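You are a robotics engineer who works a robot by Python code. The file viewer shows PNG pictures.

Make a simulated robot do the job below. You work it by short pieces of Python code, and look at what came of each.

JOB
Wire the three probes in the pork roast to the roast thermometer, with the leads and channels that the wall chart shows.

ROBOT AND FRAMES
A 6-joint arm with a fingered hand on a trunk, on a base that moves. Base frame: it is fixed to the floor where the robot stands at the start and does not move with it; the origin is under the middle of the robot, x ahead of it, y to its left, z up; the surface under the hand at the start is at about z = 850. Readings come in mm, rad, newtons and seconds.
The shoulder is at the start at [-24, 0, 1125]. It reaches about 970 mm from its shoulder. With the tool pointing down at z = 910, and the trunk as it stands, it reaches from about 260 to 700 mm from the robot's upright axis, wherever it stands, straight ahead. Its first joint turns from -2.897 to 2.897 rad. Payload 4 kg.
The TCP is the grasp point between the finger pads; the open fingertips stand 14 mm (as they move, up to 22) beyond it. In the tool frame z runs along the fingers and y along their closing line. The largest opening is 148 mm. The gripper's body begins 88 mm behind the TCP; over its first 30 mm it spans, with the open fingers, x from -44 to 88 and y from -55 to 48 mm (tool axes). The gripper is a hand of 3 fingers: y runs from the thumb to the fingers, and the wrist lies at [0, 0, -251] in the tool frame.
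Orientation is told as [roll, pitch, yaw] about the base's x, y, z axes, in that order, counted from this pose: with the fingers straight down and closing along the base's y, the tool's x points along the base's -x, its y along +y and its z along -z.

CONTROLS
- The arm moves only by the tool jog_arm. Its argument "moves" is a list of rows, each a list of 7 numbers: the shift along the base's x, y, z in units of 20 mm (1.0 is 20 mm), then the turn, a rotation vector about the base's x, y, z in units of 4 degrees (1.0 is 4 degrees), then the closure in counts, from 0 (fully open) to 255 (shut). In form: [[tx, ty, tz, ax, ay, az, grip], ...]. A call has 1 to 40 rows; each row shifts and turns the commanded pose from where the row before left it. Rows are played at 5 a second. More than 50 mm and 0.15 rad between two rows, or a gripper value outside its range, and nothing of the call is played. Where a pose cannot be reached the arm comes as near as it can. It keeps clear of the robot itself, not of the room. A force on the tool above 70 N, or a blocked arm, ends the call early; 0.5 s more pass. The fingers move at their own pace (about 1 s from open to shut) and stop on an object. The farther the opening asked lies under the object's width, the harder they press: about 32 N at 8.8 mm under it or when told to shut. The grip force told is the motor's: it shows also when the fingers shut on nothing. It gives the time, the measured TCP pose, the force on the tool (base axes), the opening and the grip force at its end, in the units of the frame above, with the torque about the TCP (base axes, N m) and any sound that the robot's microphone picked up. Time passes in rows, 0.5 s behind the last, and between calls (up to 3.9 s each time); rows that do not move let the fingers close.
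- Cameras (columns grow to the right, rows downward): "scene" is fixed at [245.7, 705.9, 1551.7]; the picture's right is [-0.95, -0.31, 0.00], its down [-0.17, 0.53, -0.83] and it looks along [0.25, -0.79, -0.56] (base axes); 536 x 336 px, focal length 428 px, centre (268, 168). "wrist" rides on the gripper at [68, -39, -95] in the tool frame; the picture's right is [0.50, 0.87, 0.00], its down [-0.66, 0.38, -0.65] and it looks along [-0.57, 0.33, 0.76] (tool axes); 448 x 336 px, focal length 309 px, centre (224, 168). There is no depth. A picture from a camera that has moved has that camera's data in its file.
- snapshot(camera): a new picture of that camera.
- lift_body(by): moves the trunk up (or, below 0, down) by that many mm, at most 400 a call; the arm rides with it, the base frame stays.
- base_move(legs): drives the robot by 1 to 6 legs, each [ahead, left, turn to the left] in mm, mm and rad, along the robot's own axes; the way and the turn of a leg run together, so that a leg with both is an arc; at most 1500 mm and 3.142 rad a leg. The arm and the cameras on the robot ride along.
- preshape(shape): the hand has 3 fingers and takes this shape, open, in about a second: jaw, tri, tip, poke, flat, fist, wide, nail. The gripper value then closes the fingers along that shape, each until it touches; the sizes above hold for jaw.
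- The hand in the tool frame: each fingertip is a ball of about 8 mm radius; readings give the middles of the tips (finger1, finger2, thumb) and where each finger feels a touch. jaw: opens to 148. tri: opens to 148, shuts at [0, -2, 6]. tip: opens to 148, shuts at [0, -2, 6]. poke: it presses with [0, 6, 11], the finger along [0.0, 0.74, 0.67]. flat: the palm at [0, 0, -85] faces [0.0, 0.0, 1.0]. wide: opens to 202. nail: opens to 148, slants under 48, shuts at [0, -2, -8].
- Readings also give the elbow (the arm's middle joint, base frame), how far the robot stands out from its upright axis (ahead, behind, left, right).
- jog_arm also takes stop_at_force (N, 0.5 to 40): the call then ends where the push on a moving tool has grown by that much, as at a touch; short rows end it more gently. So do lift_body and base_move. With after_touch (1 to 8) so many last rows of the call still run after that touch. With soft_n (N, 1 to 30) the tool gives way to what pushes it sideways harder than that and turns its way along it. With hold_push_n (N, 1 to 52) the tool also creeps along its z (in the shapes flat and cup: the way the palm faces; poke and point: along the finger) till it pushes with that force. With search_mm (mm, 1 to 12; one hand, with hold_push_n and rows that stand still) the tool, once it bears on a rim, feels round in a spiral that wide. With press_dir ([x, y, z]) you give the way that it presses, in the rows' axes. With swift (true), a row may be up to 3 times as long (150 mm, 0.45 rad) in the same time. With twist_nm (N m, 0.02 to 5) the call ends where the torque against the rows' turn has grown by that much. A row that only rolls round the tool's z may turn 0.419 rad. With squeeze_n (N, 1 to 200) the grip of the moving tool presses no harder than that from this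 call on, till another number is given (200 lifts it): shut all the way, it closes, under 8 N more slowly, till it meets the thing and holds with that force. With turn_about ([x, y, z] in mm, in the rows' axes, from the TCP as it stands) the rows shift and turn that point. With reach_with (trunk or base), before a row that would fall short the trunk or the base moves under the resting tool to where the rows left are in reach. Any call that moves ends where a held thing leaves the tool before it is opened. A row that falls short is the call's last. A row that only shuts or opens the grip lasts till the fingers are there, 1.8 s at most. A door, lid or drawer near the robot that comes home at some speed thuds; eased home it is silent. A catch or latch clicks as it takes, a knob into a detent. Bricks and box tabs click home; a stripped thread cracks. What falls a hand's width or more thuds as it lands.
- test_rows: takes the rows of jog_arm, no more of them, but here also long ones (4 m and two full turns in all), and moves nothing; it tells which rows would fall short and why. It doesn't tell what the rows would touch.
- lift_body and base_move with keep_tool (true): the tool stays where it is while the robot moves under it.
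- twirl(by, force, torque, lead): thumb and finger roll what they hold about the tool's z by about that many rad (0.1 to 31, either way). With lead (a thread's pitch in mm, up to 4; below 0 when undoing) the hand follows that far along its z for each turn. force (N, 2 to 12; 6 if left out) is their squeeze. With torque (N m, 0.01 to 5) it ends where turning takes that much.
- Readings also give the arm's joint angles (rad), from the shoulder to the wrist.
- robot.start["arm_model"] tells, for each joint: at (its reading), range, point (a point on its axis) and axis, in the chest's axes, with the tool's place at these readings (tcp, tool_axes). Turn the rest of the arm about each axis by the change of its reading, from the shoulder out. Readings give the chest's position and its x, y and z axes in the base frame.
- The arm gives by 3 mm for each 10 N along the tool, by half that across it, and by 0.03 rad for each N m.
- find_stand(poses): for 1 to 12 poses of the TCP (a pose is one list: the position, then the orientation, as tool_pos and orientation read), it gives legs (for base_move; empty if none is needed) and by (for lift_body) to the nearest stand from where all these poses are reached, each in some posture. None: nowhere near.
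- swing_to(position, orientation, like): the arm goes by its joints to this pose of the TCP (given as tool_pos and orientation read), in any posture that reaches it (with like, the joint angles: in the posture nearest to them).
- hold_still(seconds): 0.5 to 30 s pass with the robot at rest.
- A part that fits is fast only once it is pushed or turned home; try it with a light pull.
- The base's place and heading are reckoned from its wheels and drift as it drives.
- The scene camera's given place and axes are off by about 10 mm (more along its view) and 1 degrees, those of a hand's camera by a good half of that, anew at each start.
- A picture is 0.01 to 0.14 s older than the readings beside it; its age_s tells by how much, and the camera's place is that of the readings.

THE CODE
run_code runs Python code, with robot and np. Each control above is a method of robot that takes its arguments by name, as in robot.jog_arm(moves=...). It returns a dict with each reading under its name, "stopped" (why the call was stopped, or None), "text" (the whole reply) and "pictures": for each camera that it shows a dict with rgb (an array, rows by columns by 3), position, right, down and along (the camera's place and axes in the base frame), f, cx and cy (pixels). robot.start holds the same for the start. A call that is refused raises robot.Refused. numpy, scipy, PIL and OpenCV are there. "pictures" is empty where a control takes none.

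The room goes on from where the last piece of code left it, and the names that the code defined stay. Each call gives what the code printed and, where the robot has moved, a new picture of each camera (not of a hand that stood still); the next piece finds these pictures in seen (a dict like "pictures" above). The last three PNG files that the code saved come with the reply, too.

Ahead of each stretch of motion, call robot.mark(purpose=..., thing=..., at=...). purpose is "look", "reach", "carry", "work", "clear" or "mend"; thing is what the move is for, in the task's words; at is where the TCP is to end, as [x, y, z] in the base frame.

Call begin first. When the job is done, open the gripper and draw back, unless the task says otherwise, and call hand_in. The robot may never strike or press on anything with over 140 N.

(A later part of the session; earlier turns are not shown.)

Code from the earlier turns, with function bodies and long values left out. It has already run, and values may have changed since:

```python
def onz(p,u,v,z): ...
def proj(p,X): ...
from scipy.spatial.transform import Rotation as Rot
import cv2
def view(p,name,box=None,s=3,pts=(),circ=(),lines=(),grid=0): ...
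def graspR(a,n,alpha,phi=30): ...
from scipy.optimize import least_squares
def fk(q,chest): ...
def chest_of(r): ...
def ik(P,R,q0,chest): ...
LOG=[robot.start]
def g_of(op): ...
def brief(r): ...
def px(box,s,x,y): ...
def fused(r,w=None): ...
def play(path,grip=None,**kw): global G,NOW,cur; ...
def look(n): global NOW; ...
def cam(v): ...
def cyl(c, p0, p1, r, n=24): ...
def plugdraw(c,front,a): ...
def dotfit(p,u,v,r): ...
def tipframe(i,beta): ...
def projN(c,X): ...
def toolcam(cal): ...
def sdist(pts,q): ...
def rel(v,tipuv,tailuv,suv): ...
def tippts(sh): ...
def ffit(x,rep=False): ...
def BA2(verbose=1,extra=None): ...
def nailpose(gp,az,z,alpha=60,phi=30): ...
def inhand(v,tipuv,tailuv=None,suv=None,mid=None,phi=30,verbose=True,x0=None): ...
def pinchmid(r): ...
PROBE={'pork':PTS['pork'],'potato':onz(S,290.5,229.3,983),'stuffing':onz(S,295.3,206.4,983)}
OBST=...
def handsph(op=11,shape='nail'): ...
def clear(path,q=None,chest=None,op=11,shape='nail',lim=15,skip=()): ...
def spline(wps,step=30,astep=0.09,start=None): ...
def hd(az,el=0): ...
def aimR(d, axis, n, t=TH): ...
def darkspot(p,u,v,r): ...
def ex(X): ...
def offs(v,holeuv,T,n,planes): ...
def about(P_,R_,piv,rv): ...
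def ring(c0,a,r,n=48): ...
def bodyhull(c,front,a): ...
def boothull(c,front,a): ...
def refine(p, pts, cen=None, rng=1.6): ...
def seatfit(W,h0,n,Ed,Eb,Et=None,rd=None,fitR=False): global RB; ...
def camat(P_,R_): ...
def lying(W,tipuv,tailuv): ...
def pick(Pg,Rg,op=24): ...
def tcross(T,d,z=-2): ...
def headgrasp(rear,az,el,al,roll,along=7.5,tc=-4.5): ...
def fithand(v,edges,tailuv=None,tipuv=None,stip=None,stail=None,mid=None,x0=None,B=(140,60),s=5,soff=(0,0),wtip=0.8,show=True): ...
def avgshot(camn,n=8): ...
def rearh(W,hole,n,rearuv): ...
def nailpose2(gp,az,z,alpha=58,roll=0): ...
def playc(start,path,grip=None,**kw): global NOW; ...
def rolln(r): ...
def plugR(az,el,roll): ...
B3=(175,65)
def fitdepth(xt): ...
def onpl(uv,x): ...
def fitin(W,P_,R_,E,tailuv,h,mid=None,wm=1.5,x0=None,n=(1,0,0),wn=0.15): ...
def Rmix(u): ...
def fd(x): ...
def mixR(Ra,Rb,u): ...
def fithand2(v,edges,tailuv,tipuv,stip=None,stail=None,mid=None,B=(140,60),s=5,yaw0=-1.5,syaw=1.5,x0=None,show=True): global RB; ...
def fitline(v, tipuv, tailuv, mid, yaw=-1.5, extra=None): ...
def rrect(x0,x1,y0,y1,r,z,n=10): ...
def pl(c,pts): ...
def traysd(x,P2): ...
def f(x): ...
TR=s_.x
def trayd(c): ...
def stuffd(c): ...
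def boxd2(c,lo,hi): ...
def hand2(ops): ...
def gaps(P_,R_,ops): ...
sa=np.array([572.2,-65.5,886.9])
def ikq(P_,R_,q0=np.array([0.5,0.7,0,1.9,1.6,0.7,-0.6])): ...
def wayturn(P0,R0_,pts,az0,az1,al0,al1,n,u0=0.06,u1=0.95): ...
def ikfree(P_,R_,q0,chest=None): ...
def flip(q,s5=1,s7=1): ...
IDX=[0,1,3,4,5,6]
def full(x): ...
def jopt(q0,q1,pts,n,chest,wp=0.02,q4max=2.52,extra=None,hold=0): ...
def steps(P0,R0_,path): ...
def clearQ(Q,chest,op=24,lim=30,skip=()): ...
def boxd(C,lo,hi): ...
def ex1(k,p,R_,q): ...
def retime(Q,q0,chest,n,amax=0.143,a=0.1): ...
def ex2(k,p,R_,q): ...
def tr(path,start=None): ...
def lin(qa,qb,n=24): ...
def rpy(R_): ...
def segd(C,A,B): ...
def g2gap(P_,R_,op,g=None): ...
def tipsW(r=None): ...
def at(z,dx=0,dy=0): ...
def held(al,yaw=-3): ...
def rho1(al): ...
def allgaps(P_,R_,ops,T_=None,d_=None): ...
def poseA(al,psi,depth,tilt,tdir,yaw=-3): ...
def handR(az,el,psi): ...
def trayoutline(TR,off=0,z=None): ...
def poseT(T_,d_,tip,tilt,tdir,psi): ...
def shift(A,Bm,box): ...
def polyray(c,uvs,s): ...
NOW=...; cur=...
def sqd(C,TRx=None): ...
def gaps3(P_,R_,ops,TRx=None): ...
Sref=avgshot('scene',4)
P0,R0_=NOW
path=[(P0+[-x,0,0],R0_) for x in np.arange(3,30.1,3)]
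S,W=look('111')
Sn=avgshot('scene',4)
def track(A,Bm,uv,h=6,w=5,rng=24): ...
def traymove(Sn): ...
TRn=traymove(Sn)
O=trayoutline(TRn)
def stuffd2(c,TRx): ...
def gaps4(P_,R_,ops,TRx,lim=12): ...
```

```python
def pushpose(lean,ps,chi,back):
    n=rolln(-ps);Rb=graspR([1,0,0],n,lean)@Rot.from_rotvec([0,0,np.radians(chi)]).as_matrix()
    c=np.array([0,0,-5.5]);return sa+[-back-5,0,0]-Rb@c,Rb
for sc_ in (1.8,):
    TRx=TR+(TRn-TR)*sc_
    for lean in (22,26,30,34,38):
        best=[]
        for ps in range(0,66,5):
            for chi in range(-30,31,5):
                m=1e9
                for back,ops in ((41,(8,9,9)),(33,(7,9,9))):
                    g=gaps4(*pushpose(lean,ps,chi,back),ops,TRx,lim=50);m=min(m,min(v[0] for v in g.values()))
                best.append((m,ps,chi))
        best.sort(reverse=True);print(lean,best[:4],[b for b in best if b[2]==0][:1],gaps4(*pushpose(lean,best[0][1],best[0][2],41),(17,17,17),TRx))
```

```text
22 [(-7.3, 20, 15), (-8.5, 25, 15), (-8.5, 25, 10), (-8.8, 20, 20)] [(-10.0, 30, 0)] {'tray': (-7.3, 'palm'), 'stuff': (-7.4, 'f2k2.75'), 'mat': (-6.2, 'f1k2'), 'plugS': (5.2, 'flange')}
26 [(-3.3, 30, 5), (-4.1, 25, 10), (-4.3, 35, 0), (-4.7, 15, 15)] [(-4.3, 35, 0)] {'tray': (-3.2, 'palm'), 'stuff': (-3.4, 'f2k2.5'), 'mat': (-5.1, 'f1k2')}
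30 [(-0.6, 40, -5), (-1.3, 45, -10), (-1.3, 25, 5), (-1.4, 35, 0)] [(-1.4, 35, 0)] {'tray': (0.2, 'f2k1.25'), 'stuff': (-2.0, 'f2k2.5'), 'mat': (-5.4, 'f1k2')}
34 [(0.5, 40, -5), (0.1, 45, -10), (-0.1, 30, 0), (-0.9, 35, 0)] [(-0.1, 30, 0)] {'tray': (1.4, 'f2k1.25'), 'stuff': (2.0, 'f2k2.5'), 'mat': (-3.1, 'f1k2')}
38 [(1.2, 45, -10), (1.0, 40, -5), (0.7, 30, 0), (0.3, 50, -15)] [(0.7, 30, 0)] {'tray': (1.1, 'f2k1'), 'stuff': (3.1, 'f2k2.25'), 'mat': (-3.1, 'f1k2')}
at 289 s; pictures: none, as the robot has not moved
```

```python
def pushpose(lean,ps,back,up=1.0):
    n=rolln(-ps);Rb=graspR([1,0,0],n,lean);return sa+[-back,0,0]+n*up,Rb
def cor(T_):
    c,s=np.cos(T_[2]),np.sin(T_[2]);return np.array([[1,-1],[-1,-1],[-1,1],[1,1]])*T_[3:5]@np.array([[c,s],[-s,c]])+T_[:2]
for dxy in ((-24.5,2.9,-6.7),(-28,13,-4.9),(-26,20,-4.0)):
    TRx=TR.copy();TRx[:2]+=dxy[:2];TRx[2]+=np.radians(dxy[2]);print(dxy,cor(TRx)[0].round(0),np.linalg.norm(cor(TRx)-cor(TR),axis=1).round(0))
    for lean in (22,26,30,34):
        best=[]
        for ps in range(10,50,5):
            m=1e9
            for back,ops in ((41,(8,9,9)),(33,(7,9,9))):
                g=gaps4(*pushpose(lean,ps,back),ops,TRx,lim=50);m=min(m,min(v[0] for v in g.values()))
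            best.append((m,ps))
        best.sort(reverse=True);print('  ',lean,best[:3],gaps4(*pushpose(lean,best[0][1],41),(16,16,16),TRx))
```

```text
(-24.5, 2.9, -6.7) [497. -80.] [42. 44. 17. 11.]
   22 [(-7.0, 30), (-7.7, 35), (-8.8, 40)] {'tray': (-6.6, 'palm'), 'stuff': (-7.7, 'f2k2.75'), 'mat': (-2.7, 'f1k2')}
   26 [(-1.0, 35), (-2.6, 40), (-2.8, 30)] {'tray': (-0.9, 'palm'), 'stuff': (-1.8, 'f2k2.5'), 'mat': (-2.8, 'f1k2')}
   30 [(1.4, 30), (0.5, 35), (-0.8, 25)] {'tray': (1.3, 'f2k1.25'), 'stuff': (0.1, 'f2k2.5'), 'mat': (3.3, 'f1k2')}
   34 [(2.3, 30), (1.3, 25), (1.2, 35)] {'tray': (2.8, 'f2k1.25'), 'stuff': (4.6, 'f2k2.5'), 'mat': (6.2, 'f1k2')}
(-28, 13, -4.9) [498. -67.] [40. 46. 27. 16.]
   22 [(-2.6, 30), (-2.7, 35), (-2.9, 40)] {'tray': (-2.6, 'palm'), 'stuff': (-3.5, 'f2k2.5'), 'mat': (-2.7, 'f1k2')}
   26 [(2.3, 35), (0.6, 30), (-0.4, 40)] {'tray': (2.8, 'f2k1.25'), 'stuff': (3.2, 'f2k2.5'), 'mat': (-2.8, 'f1k2')}
   30 [(3.9, 35), (2.2, 40), (1.9, 30)] {'tray': (4.0, 'f2k1.25'), 'stuff': (7.3, 'f2k2.25'), 'mat': (-0.0, 'f1k2')}
   34 [(5.2, 35), (4.7, 40), (3.2, 30)] {'tray': (5.5, 'f2k1.25'), 'stuff': (10.5, 'f2k2.25'), 'mat': (2.8, 'f1k2')}
(-26, 20, -4.0) [502. -58.] [38. 45. 32. 21.]
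   22 [(-0.4, 35), (-2.5, 30), (-2.9, 40)] {'tray': (0.2, 'f2k1.25'), 'stuff': (1.9, 'f2k2.5'), 'mat': (-5.6, 'f1k2')}
   26 [(1.0, 35), (-0.4, 40), (-1.2, 30)] {'tray': (1.6, 'f2k1.25'), 'stuff': (4.7, 'f2k2.25'), 'mat': (-2.8, 'f1k2')}
   30 [(2.4, 35), (2.2, 40), (0.2, 30)] {'tray': (3.0, 'f2k1'), 'stuff': (8.0, 'f2k2.25'), 'mat': (-0.0, 'f1k2')}
   34 [(4.7, 40), (3.9, 35), (1.9, 45)] {'tray': (5.8, 'f2k1'), 'mat': (-0.5, 'f1k2')}
at 289 s; pictures: none, as the robot has not moved
```

```python
P0,R0_=NOW
robot.mark(purpose='work',thing='roasting tray, which blocks socket A',at=[float(x) for x in P0+[-16,11,0]])
path=[(P0+np.array([-15.5,12,-1.0])*u,R0_) for u in np.linspace(0,1,7)[1:]]
r=play(path,255,squeeze_n=32,stop_at_force=25)
S,W=look('112');Sn=avgshot('scene',4)
TRn=traymove(Sn)
O=trayoutline(TRn);view(S,'s.png',box=(200,170,400,336),s=6,lines=[[tuple(proj(S,x)) for x in np.r_[O,O[:1]]]])
```

```text
t: 290.5
tool_pos: [515.3, 25.8, 863.8]
orientation: [-0.183, -0.299, -2.67]
wrist_force: [9.5, -3.1, 0.4]
torque: [0.07, 0.28, 0.35]
gripper_width: 0.0
grip_force: 31.4
fingertips: [[5.0, 2.7, -7.9], [-5.6, 4.2, -8.0], [0.2, -5.9, -9.4]]
touch: [-, [-35.9, 14.5, -19.2], -]
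joint angles: [-0.03, 0.874, 0.0, 1.262, 0.038, 1.22, 1.138]
joints allow a turn about the tool's z of: [1.745, -4.014]
trunk travel left (down, up): [-275.0, 42.0]
chest position: [-52.9, -0.3, 1129.4]
log 128 fused [516.   25.8 864.2] aim [518.1  25.5 863.7]
pose [515.6  25.5 864.2]
stuffing [16.17  5.17] 0.98 [-38.3   5.8   0. ]
potato [12.33  5.17] 0.96 [-27.8   6.9   0. ]
pork [7.67 5.  ] 0.97 [-16.7   7.6   0. ]
centre shift [-26.6   3.9] turn -6.8 res [ 0.   0.  -0.  -0.1  0.   0.1]
corners [[494.2, -79.3], [294.4, -74.2], [301.9, 217.2], [501.6, 212.1]] moved [44.3 46.8 19.  11.5]
at 291 s; pictures: scene, wrist, s.png
```

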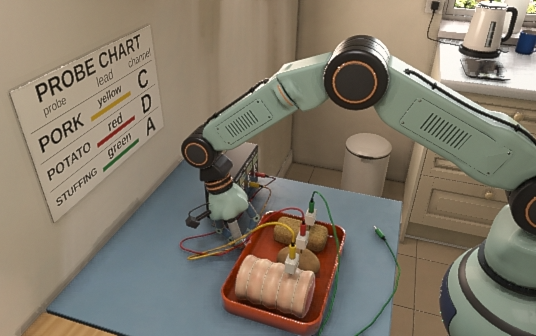

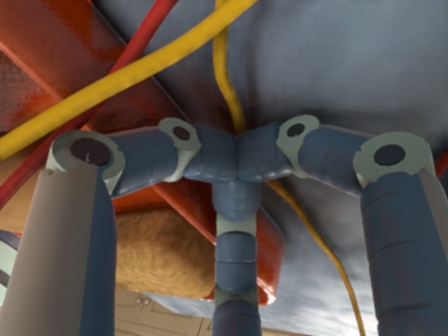

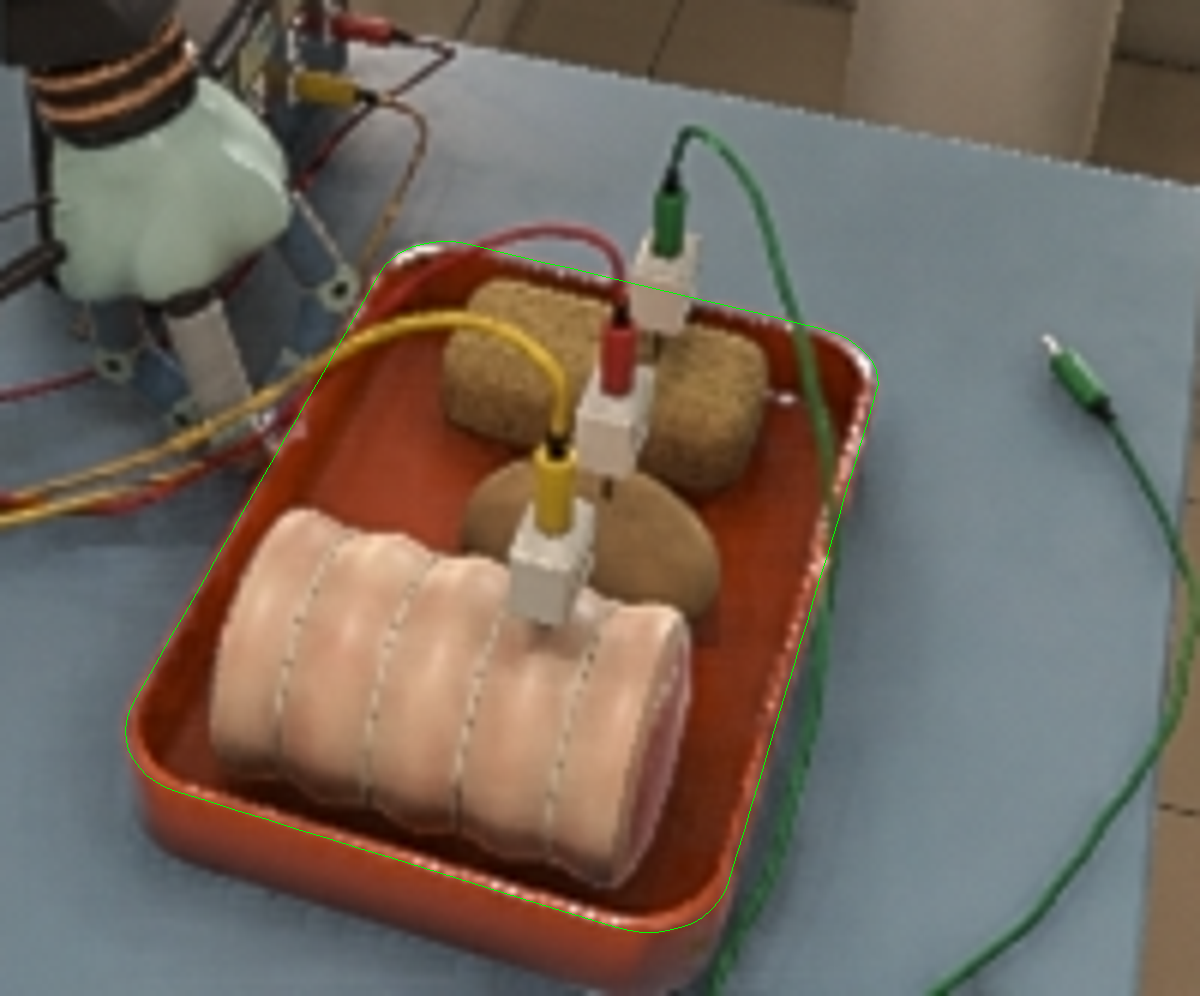

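```python
TR0=TR.copy();TRN=TRn.copy()
def tomoved(X):
    dth=TRN[2]-TR0[2];c,s=np.cos(dth),np.sin(dth);X=np.array(X,float);X[:2]=(X[:2]-TR0[:2])@np.array([[c,s],[-s,c]])+TRN[:2];return X
PN={k:tomoved(v) for k,v in PROBE.items()};print({k:v.round(0) for k,v in PN.items()})
def trayd(c): return sqd(np.atleast_2d(c),TRN)
for k in ('pork','stuff','potato','p_pork','p_potato','p_stuffing','plugPork','plugPot'):
    lo,hi=OBST[k];m=(lo+hi)/2;dd=tomoved(m)-m;OBST[k]=(lo+dd,hi+dd)
OBST['plugS']=(np.array([335.,-40,949]),np.array([384.,20,1020]))
W107=cam('W107')
tp=onz(W107,*px(B3,6,736,789),855.5);fr=onz(W107,*px(B3,6,660,783),855.5);rr=onz(W107,*px(B3,6,517,777),855.5);print(tp.round(1),fr.round(1),rr.round(1))
g2=lying(S,(200+1045/6,170+340/6),(200+1108/6,170+416/6))
t2,a2,az2=g2
chest=chest_of(cur);ch90=(chest[0]+[-90,0,0],chest[1])
Pg,Rg=nailpose2(t2+a2*20.3,az2-np.radians(3),856.5,60,0);print(Pg.round(1),gaps4(Pg,Rg,(19.5,)*3,TRN,lim=25))
for cc in (chest,(chest[0]+[-60,0,0],chest[1]),ch90):
    print(ikfree(Pg,Rg,np.array([0,0.45,0,2.4,1.3,-0.5,0.8]),cc)[0][IDX].round(2),ikfree(Pg+[0,0,30],Rg,np.array([0,0.45,0,2.4,1.3,-0.5,0.8]),cc)[0][IDX].round(2),ikfree(*pushpose(32,32,41),np.array([0.3,0.7,0,2,-1,-0.8,2]),cc)[0][IDX].round(2),ikfree(*pushpose(40,25,22),np.array([0.3,0.7,0,2,-1,-0.8,2]),cc)[0][IDX].round(2))
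```

```text
{'pork': array([371., 154., 984.]), 'potato': array([374.,  60., 959.]), 'stuffing': array([377., -29., 949.])}
[ 235.7 -140.   855.5] [ 227.5 -127.8  855.5] [ 209.7 -104.5  855.5]
tail [207.6 -99.  855.5] az -52.5 len 47.4
[ 224.8 -122.   856.5] {'mat': (0.1, 'f1k1')}
[ 0.1   0.45  2.84  0.59 -0.73  1.39] [ 0.1   0.29  2.86  0.7  -0.61  1.25] [ 0.37  0.73  2.22 -0.72 -1.09  1.77] [ 0.33  0.66  2.14 -0.81 -0.82  1.83]
[ 0.08  0.43  2.67  0.77 -0.58  1.19] [ 0.08  0.3   2.68  0.91 -0.5   1.03] [ 0.32  0.77  2.04 -0.73 -0.97  1.87] [ 0.29  0.72  1.94 -0.87 -0.71  1.96]
[ 0.07  0.44  2.58  0.87 -0.53  1.08] [ 0.07  0.32  2.6   1.03 -0.47  0.91] [ 0.3   0.79  1.94 -0.74 -0.91  1.92] [ 0.27  0.76  1.84 -0.91 -0.66  2.03]
at 291 s; pictures: none, as the robot has not moved
```

```python
t2=np.array([206,-98,855.5]);az2=np.radians(-53.2);a2=hd(-53.2)
BX=-140;chB=(chest[0]+[BX,0,0],chest[1])
Pg,Rg=nailpose2(t2+a2*20.3,az2-np.radians(3),856.5,60,0)
for nm,(P_,R_),q0 in (('pick',(Pg,Rg),[0,0.45,0,2.4,1.3,-0.5,0.8]),('hover',(Pg+[0,0,28],Rg),[0,0.45,0,2.4,1.3,-0.5,0.8]),('push',pushpose(32,32,41),[0.3,0.7,0,2,-1,-0.8,2]),('ins',pushpose(40,28,22),[0.3,0.7,0,2,-1,-0.8,2])):
    print(nm,ikfree(P_,R_,np.array(q0),chB)[0][IDX].round(2))
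P0,R0_=NOW
Pm=np.array([480,-140,965.]);Rm=graspR(hd(-25),[0,0,1],80)
path=spline([(P0+[12,-3,6],R0_),(P0+[22,-18,60],R0_),(np.array([522,-50,965.]),graspR(hd(-10),[0,0,1],100)),(Pm,Rm)],step=24,astep=0.08)
Q=clear(path,op=10,lim=0);clearQ(Q,chest,op=22,lim=25);print(len(path),Q[-1].round(2))
qs=Q[-1]
for dx in (-40,-80,-140): clearQ([qs],(chest[0]+[dx,0,0],chest[1]),op=22,lim=40)
for up in (28,50):
    qe,e=ik(Pg+[0,0,up],Rg,np.array([0,0.45,0,2.4,1.1,-0.5,0.8]),chB);L=lin(qs,qe)
    print(up,[tuple(fk(q,chB)[0].round(0).astype(int).tolist()) for q in L[::4]]);clearQ(L,chB,op=22,lim=45)
```

```text
pick [ 0.05  0.47  2.44  1.09 -0.46  0.86]
hover [ 0.05  0.37  2.45  1.25 -0.43  0.69]
push [ 0.27  0.85  1.77 -0.78 -0.81  2.02]
ins [ 0.26  0.84  1.63 -1.06 -0.62  2.25]
clearance {'tray': (-11.0, 'f1k1', 0)}
ik err 0.0 max dq [0.04 0.08 0.   0.1  0.   0.11 0.02] q end [0.26 0.37 0.   1.88 0.01 0.59 1.22] min|q6| 0.59 q5 0.01 0.04
{'thermo': (-6.0, 'f0k1', 6), 'tray': (3.0, 'f1k1', 0), 'table': (8.4, 'f0k1', 0)}
15 [0.26 0.37 0.   1.88 0.01 0.59 1.22]
{}
{'plugS': (31.4, 'f2k2', 0)}
{'plugS': (31.6, 'f2k2', 0)}
28 [(340, -140, 965), (347, -101, 945), (347, -79, 929), (337, -72, 915), (315, -79, 901), (277, -97, 890), (223, -121, 885)]
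{'tray': (0.5, 'f2k0', 19), 'stuff': (-2.5, 'f2k0', 14), 'potato': (41.5, 'f2k2', 15), 'table': (26.6, 'f1k1', 23), 'p_stuffing': (10.8, 'f2k1', 7), 'plugS': (-18.3, 'cam', 16)}
50 [(340, -140, 965), (349, -99, 951), (351, -76, 941), (343, -70, 932), (321, -79, 922), (281, -98, 912), (223, -121, 906)]
{'tray': (20.8, 'f2k0.5', 20), 'stuff': (11.5, 'f2k0', 15), 'p_stuffing': (7.9, 'f2k0.5', 9), 'plugS': (-12.0, 'f2k2', 5)}
at 291 s; pictures: none, as the robot has not moved
```

```python
qn=np.array(cur['joint angles'])
Pu=np.array([528,8,965.]);Ru=graspR(hd(-8),[0,0,1],103)
qu,e=ik(Pu,Ru,qn,chest)
qe,e=ik(Pg+[0,0,27],Rg,np.array([0,0.45,0,2.4,1.1,-0.5,0.8]),chB)
Q,pathB=jopt(qu,qe,[[375,-70,990],[345,-145,965],[285,-150,920]],22,chB,wp=0.06,q4max=2.5)
Q,pathB=retime(Q,qu,chB,24,a=0.03)
for k,(q,(p,r)) in enumerate(zip(Q,pathB)): print(k,p.round(0),q[IDX].round(2))
k1=int(np.max(np.where(Q[:,5]>0.2)));k2=int(np.min(np.where(Q[:,5]<-0.2)));print(k1,k2)
path1=spline([(P0+[10,-3,5],R0_),(P0+[15,-10,45],mixR(R0_,Ru,0.3)),(Pu,Ru)]+[fk(q,chest)[:2] for q in Q[2:k1:3]]+[fk(Q[k1],chest)[:2]],step=22,astep=0.08)
Q1=clear(path1,op=10,lim=-50);clearQ(Q1,chest,op=14,lim=25);print(len(path1),steps(*NOW,path1).max(0))
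for dx in (-40,-80,-110,-140): clearQ([Q[k1]],(chest[0]+[dx,0,0],chest[1]),op=22,lim=40)
clearQ(lin(Q[k1],Q[k2]),chB,op=22,lim=40);clearQ(Q[k2:],chB,op=22,lim=40)
print(tr(path1))
```

```text
0 [387.   2. 969.] [0.02 0.64 1.37 0.06 1.2  1.16]
1 [386. -10. 975.] [0.06 0.6  1.42 0.09 1.15 1.15]
2 [385. -23. 980.] [0.09 0.56 1.47 0.13 1.1  1.13]
3 [383. -35. 985.] [0.13 0.53 1.52 0.17 1.05 1.12]
4 [380. -47. 987.] [0.16 0.5  1.57 0.2  0.99 1.1 ]
5 [378. -59. 989.] [0.19 0.47 1.62 0.24 0.94 1.08]
6 [375. -71. 989.] [0.22 0.44 1.67 0.28 0.88 1.06]
7 [373. -82. 989.] [0.25 0.42 1.72 0.32 0.81 1.05]
8 [370. -94. 987.] [0.28 0.4  1.76 0.36 0.75 1.03]
9 [ 366. -106.  984.] [0.3  0.38 1.81 0.41 0.68 1.01]
10 [ 363. -117.  981.] [0.33 0.37 1.86 0.45 0.62 0.99]
11 [ 358. -128.  977.] [0.35 0.35 1.91 0.5  0.54 0.97]
12 [ 353. -136.  973.] [0.36 0.34 1.96 0.55 0.47 0.95]
13 [ 347. -143.  967.] [0.36 0.33 2.02 0.61 0.38 0.93]
14 [ 339. -147.  960.] [0.36 0.32 2.08 0.67 0.29 0.91]
15 [ 328. -148.  951.] [0.35 0.31 2.14 0.74 0.2  0.88]
16 [ 315. -149.  941.] [0.33 0.3  2.19 0.81 0.11 0.85]
17 [ 302. -150.  931.] [0.31 0.31 2.25 0.88 0.02 0.83]
18 [ 288. -150.  922.] [ 0.28  0.31  2.29  0.94 -0.07  0.8 ]
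19 [ 274. -148.  913.] [ 0.24  0.32  2.33  1.01 -0.16  0.78]
20 [ 259. -143.  903.] [ 0.2   0.33  2.37  1.08 -0.24  0.76]
21 [ 244. -136.  895.] [ 0.15  0.35  2.41  1.14 -0.31  0.73]
22 [ 230. -127.  887.] [ 0.09  0.36  2.43  1.2  -0.38  0.71]
23 [ 223. -121.  884.] [ 0.05  0.38  2.45  1.24 -0.43  0.7 ]
15 20
clearance {}
ik err 0.0 max dq [0.05 0.05 0.   0.06 0.05 0.07 0.02] q end [0.35 0.31 0.   2.14 0.74 0.2  0.88] min|q6| 0.2 q5 0.02 0.74
{'thermo': (17.4, 'f0k1', 8), 'tray': (3.7, 'f1k1', 0), 'table': (9.1, 'f0k1', 0)}
23 [20.174  0.081]
{}
{}
{}
{}
{'tray': (31.0, 'f2k1', 21), 'plugS': (38.2, 'f2k2', 8)}
{'tray': (32.7, 'f2k1', 0), 'table': (25.7, 'f2k1', 3)}
every row is in reach
at 291 s; pictures: scene, wrist
```

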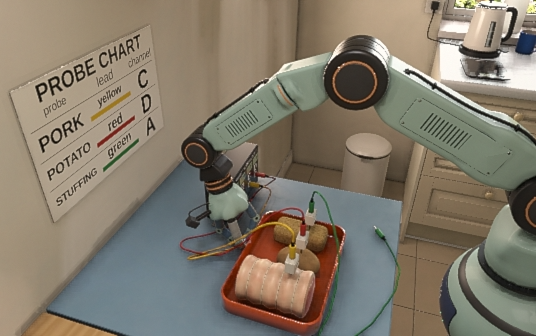

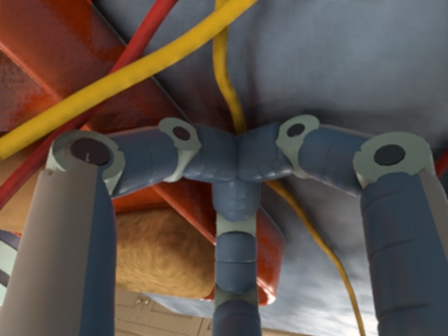

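```python
robot.mark(purpose='reach',thing='green lead',at=[float(x) for x in Pg])
g=[255]*9+[g_of(22)]*(len(path1)-9)
r=play(path1,g,squeeze_n=12)
if r['stopped'] is None:
    r=robot.base_move(legs=[[float(BX),0.,0.]]);cur=r;LOG.append(r);print(r['text']);NOW=fused(r)
    if r['stopped'] is None:
        r=robot.swing_to(position=[float(x) for x in pathB[k2][0]],orientation=[float(x) for x in rpy(pathB[k2][1])],like=[float(x) for x in Q[k2]])
        cur=r;LOG.append(r);brief(r);NOW=fused(r)
        if r['stopped'] is None and r['joint angles'][5]<-0.1:
            pp=spline([pathB[k2+1],pathB[k2+2],pathB[-1]],step=14,astep=0.08)
            r=play(pp,g_of(22));CMD=pp[-1]
S,W=look('113');view(W,'w.png',s=3,grid=20)
```

```text
t: 295.5
tool_pos: [465.7, -146.3, 952.1]
orientation: [-0.105, 0.418, 2.767]
wrist_force: [-0.2, 0.3, -0.1]
torque: [0.0, 0.01, -0.01]
gripper_width: 21.9
grip_force: 0.1
fingertips: [[16.3, 9.8, -8.0], [-15.4, 9.3, -7.9], [0.1, -19.1, -7.7]]
joint angles: [0.34, 0.305, 0.0, 2.14, 0.719, 0.197, 0.915]
joints allow a turn about the tool's z of: [2.094, -3.84]
trunk travel left (down, up): [-275.0, 42.0]
chest position: [-53.6, -0.6, 1129.4]
log 129 fused [ 466.3 -146.4  951.9] aim [ 467.9 -148.4  950.9]
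t: 297.3
tool_pos: [327.2, -145.8, 951.2]
orientation: [-0.103, 0.416, 2.767]
wrist_force: [-0.2, 0.0, -0.2]
torque: [0.0, 0.02, -0.02]
gripper_width: 21.9
grip_force: 0.0
shape: nail
fingertips: [[16.3, 9.8, -8.0], [-15.4, 9.3, -7.9], [0.1, -19.1, -7.7]]
joint angles: [0.34, 0.305, 0.0, 2.14, 0.719, 0.197, 0.913]
elbow: [18.9, -51.5, 1446.7]
trunk travel left (down, up): [-275.0, 42.0]
robot x, y, heading: [-139.0, 0.0, -0.0]
stands out: [516.0, 278.0, 352.0, 260.0]
chest position: [-192.4, -1.6, 1129.5]
chest axes: [[0.9912, -0.001, -0.1326], [0.001, 1.0, 0.0], [0.1326, -0.0001, 0.9912]]
t: 298.4
tool_pos: [259.1, -143.5, 902.6]
orientation: [0.117, 0.47, 2.682]
wrist_force: [-0.1, 0.5, -0.2]
torque: [-0.01, 0.01, -0.02]
gripper_width: 21.9
grip_force: 0.1
fingertips: [[16.3, 9.8, -8.0], [-15.4, 9.3, -7.9], [0.1, -19.1, -7.7]]
joint angles: [0.197, 0.332, 0.0, 2.374, 1.065, -0.239, 0.77]
trunk travel left (down, up): [-275.0, 42.0]
chest position: [-193.3, 0.2, 1130.4]
t: 299.9
tool_pos: [221.8, -121.3, 884.5]
orientation: [0.279, 0.443, 2.744]
wrist_force: [-0.1, 0.0, 0.2]
torque: [0.03, -0.03, 0.01]
gripper_width: 21.9
grip_force: 0.1
fingertips: [[16.3, 9.8, -8.0], [-15.4, 9.3, -7.9], [0.1, -19.1, -7.7]]
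joint angles: [0.056, 0.377, 0.0, 2.447, 1.251, -0.424, 0.686]
joints allow a turn about the tool's z of: [2.269, -3.665]
trunk travel left (down, up): [-275.0, 42.0]
chest position: [-193.5, 0.1, 1130.4]
log 132 fused [ 221.2 -121.4  884.3] aim [ 222.8 -121.2  883.5]
pose [ 221.2 -121.5  883.7]
at 300 s; pictures: scene, wrist, w.png
```

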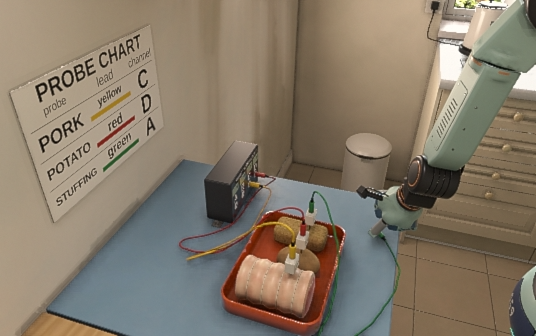

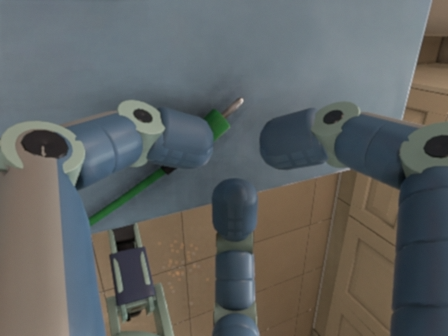

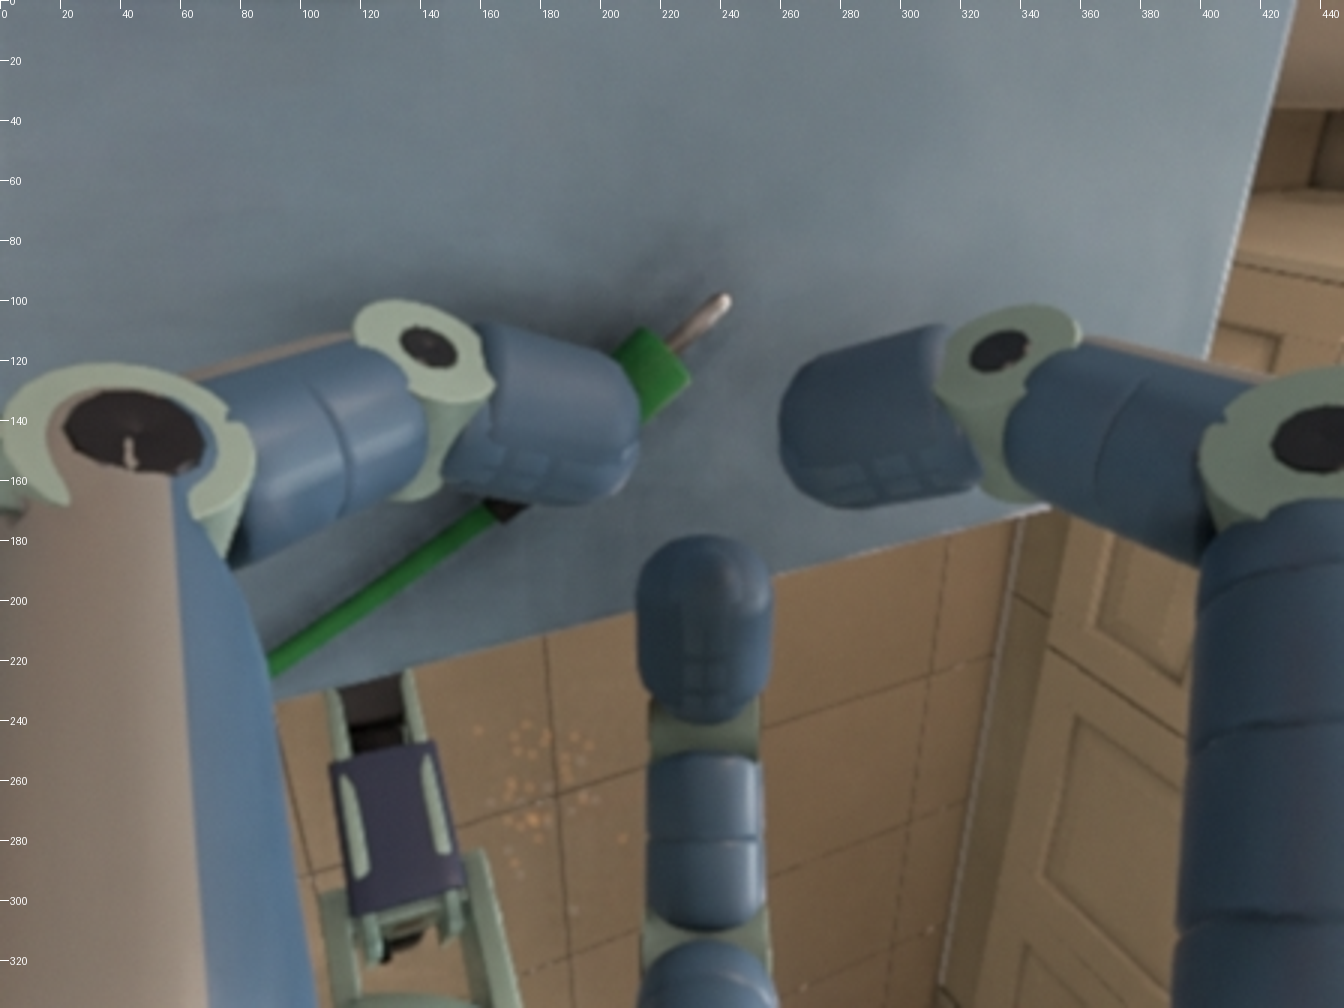

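```python
t2,a2,az2=lying(W,(729/3,297/3),(490/3,514/3))
Pq,Rq=nailpose2(t2+a2*19.6,az2+np.radians(-3),856.5,60,0);print(Pq.round(1),np.degrees(Rot.from_matrix(Rq@NOW[1].T).as_rotvec()).round(1))
path=[(np.r_[(NOW[0][:2]+2*Pq[:2])/3,877.],mixR(NOW[1],Rq,0.7)),at(869),at(862),at(858.5),at(856.5)]
robot.mark(purpose='reach',thing='green lead',at=[float(x) for x in Pq])
r=play(path,g_of(22),stop_at_force=6);CMD=path[-1]
S,W=look('114');view(W,'w.png',box=(140,60,340,260),s=5,grid=10);print(tipsW())
```

```text
tail [206.9 -97.8 855.5] az -54.2 len 52.1
[ 222.9 -120.7  856.5] [-0.2 -0.3 -0.8]
t: 301.5
tool_pos: [224.5, -122.0, 856.3]
orientation: [0.284, 0.45, 2.74]
wrist_force: [1.2, 0.3, 3.1]
torque: [0.07, -0.02, -0.02]
gripper_width: 21.8
grip_force: 0.0
fingertips: [[16.3, 9.8, -8.0], [-15.4, 9.3, -7.9], [0.1, -19.1, -7.7]]
touch: [-, [-21.4, 7.4, -1.0], [-4.7, -21.5, -0.9]]
joint angles: [0.047, 0.471, 0.0, 2.426, 1.126, -0.464, 0.843]
joints allow a turn about the tool's z of: [2.094, -3.84]
trunk travel left (down, up): [-275.0, 42.0]
chest position: [-193.5, 0.3, 1130.5]
log 133 fused [ 224.3 -121.6  856.8] aim [ 222.9 -120.7  856.5]
pose [ 224.1 -121.5  856.7]
[[ 230.6 -132.1  873.2]
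 [ 204.6 -120.5  859.2]
 [ 231.4 -102.4  858.6]]
at 302 s; pictures: scene, wrist, w.png
```

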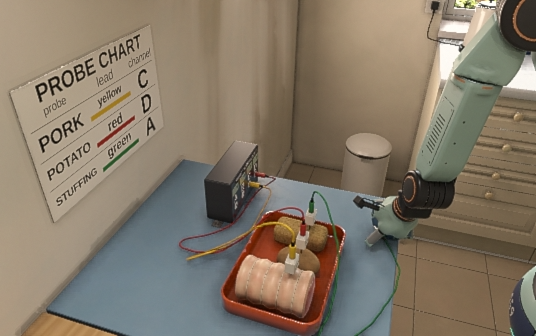

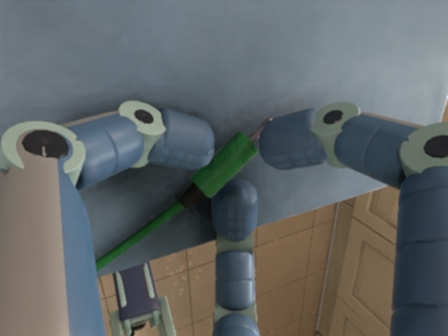

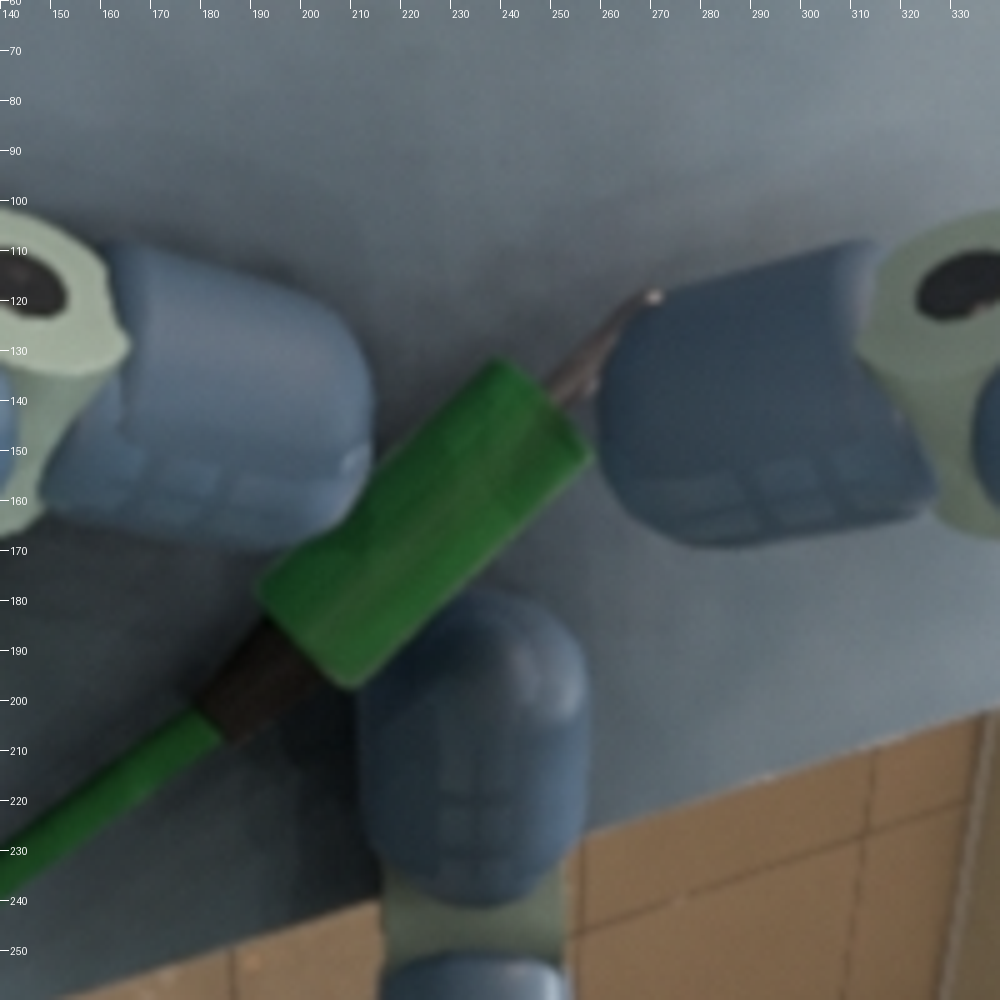

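```python
bk=-a2*0.8
path=[at(856.5-z,bk[0]*u,bk[1]*u) for z,u in ((0.6,0.5),(1.3,1),(2.0,1),(2.6,1),(2.6,1),(2.6,1))]
r=playc(CMD,path,[g_of(19),g_of(15.5),255,255,255,255],squeeze_n=7);CMD=path[-1];tw_=tipsW();print(tw_)
if all(t is not None for t in r.get('touch',[None])) and 11<r['gripper_width']<17 and tw_[1:,2].max()<860.3:
    robot.mark(purpose='carry',thing='green lead',at=[545.,-66.,890.])
    path=[at(z,bk[0],bk[1]) for z in (855.5,857.5,860.5,866,874,882,887)]
    r=playc(CMD,path,255,squeeze_n=9);CMD=path[-1]
S,W=look('115');view(W,'w.png',box=(140,60,340,260),s=5,grid=10)
```

```text
t: 302.5
tool_pos: [224.0, -120.9, 856.7]
orientation: [0.284, 0.45, 2.74]
wrist_force: [0.6, 0.0, 1.3]
torque: [-0.01, -0.03, 0.02]
gripper_width: 18.0
grip_force: 0.0
fingertips: [[14.6, 8.2, -8.5], [-14.8, 8.1, -7.9], [0.2, -17.4, -8.6]]
touch: [-, [-19.2, 6.9, -1.3], [-5.0, -21.2, -0.9]]
joint angles: [0.047, 0.471, 0.0, 2.428, 1.121, -0.464, 0.846]
joints allow a turn about the tool's z of: [2.094, -3.84]
trunk travel left (down, up): [-275.0, 42.0]
chest position: [-193.6, 0.2, 1130.4]
stopped in row 1: the held thing left the tool; the commanded pose is now the measured one
log 134 fused [ 223.7 -121.   856.8] aim [ 222.4 -120.1  853.9]
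[[ 229.5 -129.4  872.6]
 [ 205.3 -119.2  859.3]
 [ 230.  -102.9  859.9]]
pose [ 223.1 -121.1  856.5]
at 302 s; pictures: scene, wrist, w.png
```

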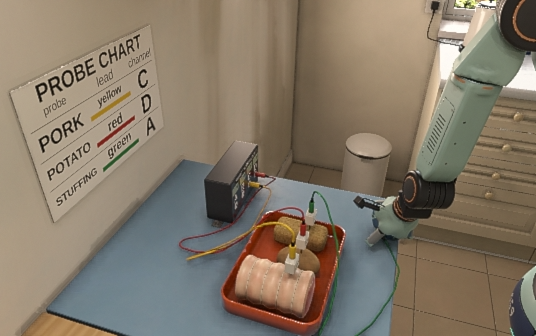

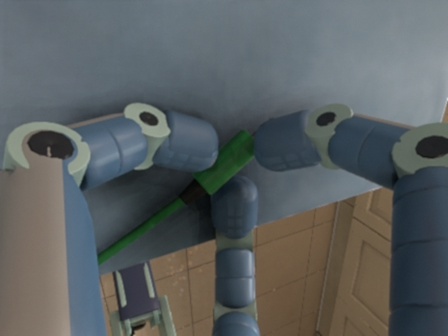

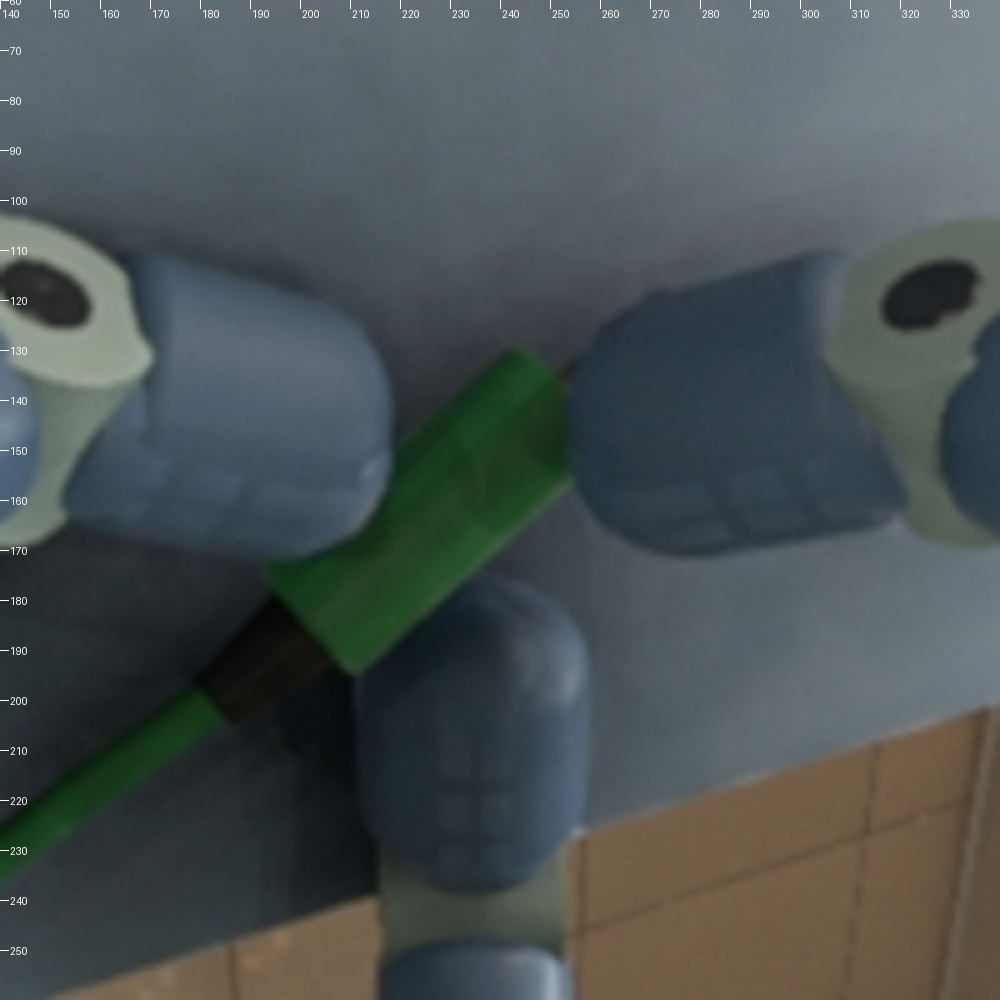

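```python
P0,R0_=NOW
path=[(P0+[0,0,-z],Rq) for z in (1.3,2.4,3.3,3.8,3.8,3.8)]
r=play(path,[g_of(15),255,255,255,255,255],squeeze_n=7);CMD=path[-1];tw_=tipsW();print(tw_)
if r['stopped'] is None and all(t is not None for t in r.get('touch',[None])) and 11<r['gripper_width']<17 and tw_[1:,2].max()<860.3:
    robot.mark(purpose='carry',thing='green lead',at=[545.,-66.,890.])
    path=[(np.r_[P0[:2],z],Rq) for z in (854.5,856.5,859.5,865,873,881,886)]
    r=playc(CMD,path,255,squeeze_n=9);CMD=path[-1]
S,W=look('116');view(W,'w.png',box=(140,60,340,260),s=5,grid=10)
```

```text
t: 303.9
tool_pos: [224.8, -121.0, 853.7]
orientation: [0.277, 0.448, 2.727]
wrist_force: [0.2, 0.1, 9.2]
mean force: [0.6, -0.51, 9.31]
torque: [0.15, 0.05, -0.03]
gripper_width: 15.0
grip_force: 7.0
fingertips: [[12.0, 7.0, -9.6], [-11.3, 7.9, -9.9], [0.1, -14.4, -10.1]]
touch: [[6.8, 4.8, -2.5], [-9.2, 1.2, -3.8], [-4.1, -8.8, -6.0]]
joint angles: [0.047, 0.476, 0.0, 2.424, 1.119, -0.463, 0.86]
joints allow a turn about the tool's z of: [2.094, -3.84]
trunk travel left (down, up): [-275.0, 42.0]
chest position: [-193.8, 0.3, 1130.4]
log 135 fused [ 224.6 -120.8  854.6] aim [ 223.1 -121.1  852.7]
[[ 228.4 -127.   869.9]
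 [ 208.6 -119.2  860.2]
 [ 229.  -104.7  859.8]]
t: 305.7
tool_pos: [225.0, -121.4, 886.2]
orientation: [0.281, 0.449, 2.729]
wrist_force: [-0.5, -0.1, 0.2]
torque: [0.0, 0.02, 0.0]
gripper_width: 14.6
grip_force: 6.5
fingertips: [[11.1, 5.7, -9.4], [-12.0, 6.7, -10.0], [-0.2, -13.3, -8.8]]
touch: [[7.0, 1.8, -4.0], [-9.2, 0.3, -4.7], [-3.5, -8.3, -6.4]]
joint angles: [0.045, 0.377, 0.0, 2.436, 1.295, -0.433, 0.665]
joints allow a turn about the tool's z of: [2.269, -3.665]
trunk travel left (down, up): [-275.0, 42.0]
chest position: [-193.4, 0.2, 1130.4]
log 136 fused [ 224.5 -120.8  886.1] aim [ 223.1 -121.1  886. ]
pose [ 224.1 -121.   885.5]
at 306 s; pictures: scene, wrist, w.png
```

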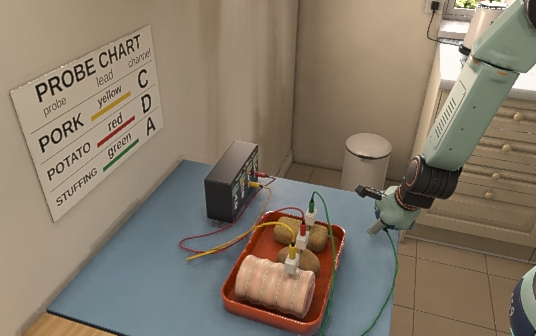

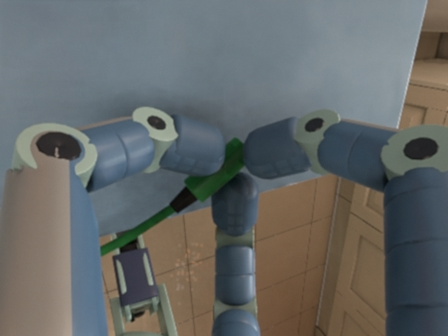

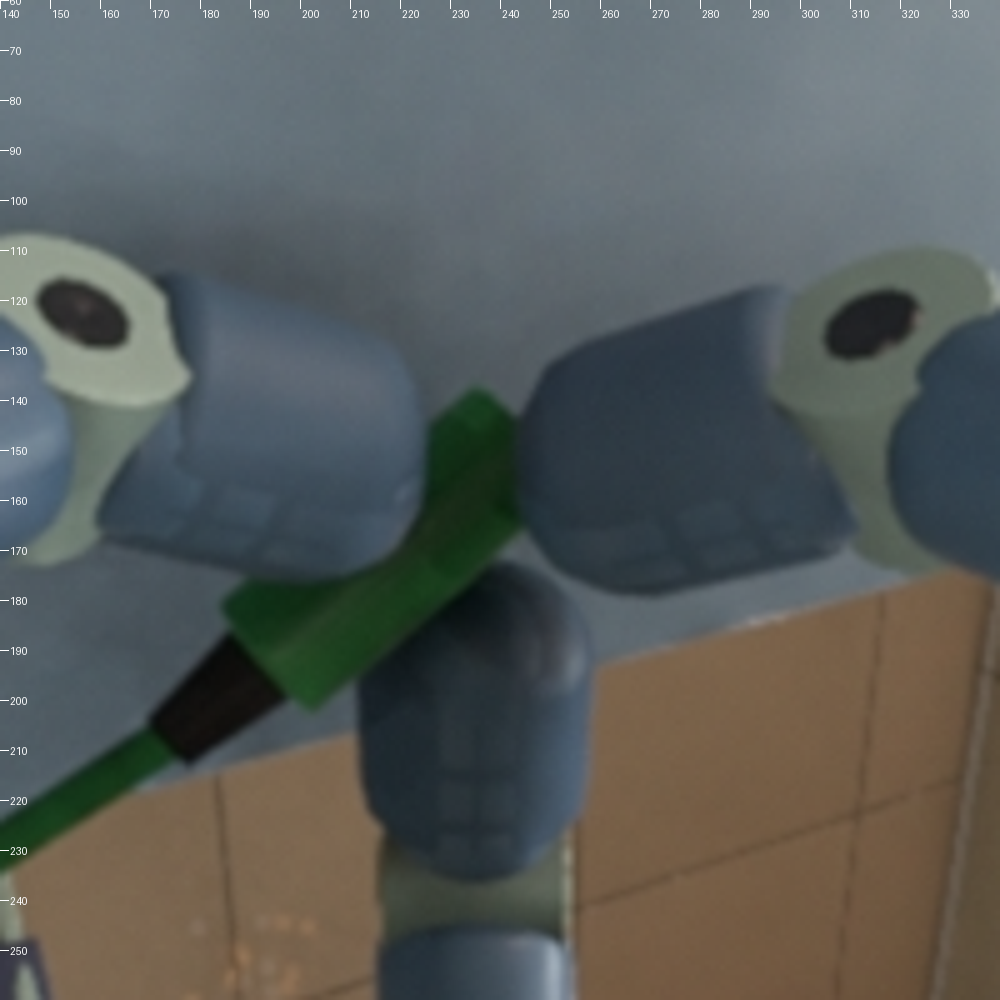

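```python
robot.mark(purpose='mend',thing='green lead',at=[float(x) for x in np.r_[NOW[0][:2]-a2[:2]*7,856.5]])
P0,R0_=NOW
path=[(np.r_[P0[:2],z],R0_) for z in (880,871,863,858.5,856.6)]
bk=-a2*7.0
path+=[(np.r_[P0[:2],857.0],R0_),(np.r_[P0[:2]+bk[:2]*0.3,857.6],R0_),(np.r_[P0[:2]+bk[:2]*0.7,857.6],R0_),(np.r_[P0[:2]+bk[:2],857.0],R0_)]
r=play(path,[255]*5+[g_of(21)]*4,squeeze_n=9);CMD=path[-1]
S,W=look('117');view(W,'w.png',box=(140,60,340,260),s=5,grid=10);print(tipsW())
```

```text
t: 308.1
tool_pos: [219.9, -114.6, 856.1]
orientation: [0.281, 0.449, 2.729]
wrist_force: [-0.2, 1.6, -0.4]
torque: [0.02, 0.0, 0.01]
gripper_width: 20.6
grip_force: 0.1
fingertips: [[15.4, 8.7, -7.9], [-14.8, 8.2, -9.3], [-0.6, -18.0, -8.3]]
joint angles: [0.028, 0.464, 0.0, 2.44, 1.138, -0.471, 0.859]
joints allow a turn about the tool's z of: [2.094, -3.84]
trunk travel left (down, up): [-275.0, 42.0]
chest position: [-193.5, 0.3, 1130.4]
log 137 fused [ 219.8 -114.8  857.2] aim [ 220.  -115.3  857. ]
pose [ 219.4 -114.9  856.8]
[[ 225.7 -124.3  872.5]
 [ 200.6 -112.4  860.5]
 [ 225.6  -96.2  859.2]]
at 308 s; pictures: scene, wrist, w.png
```

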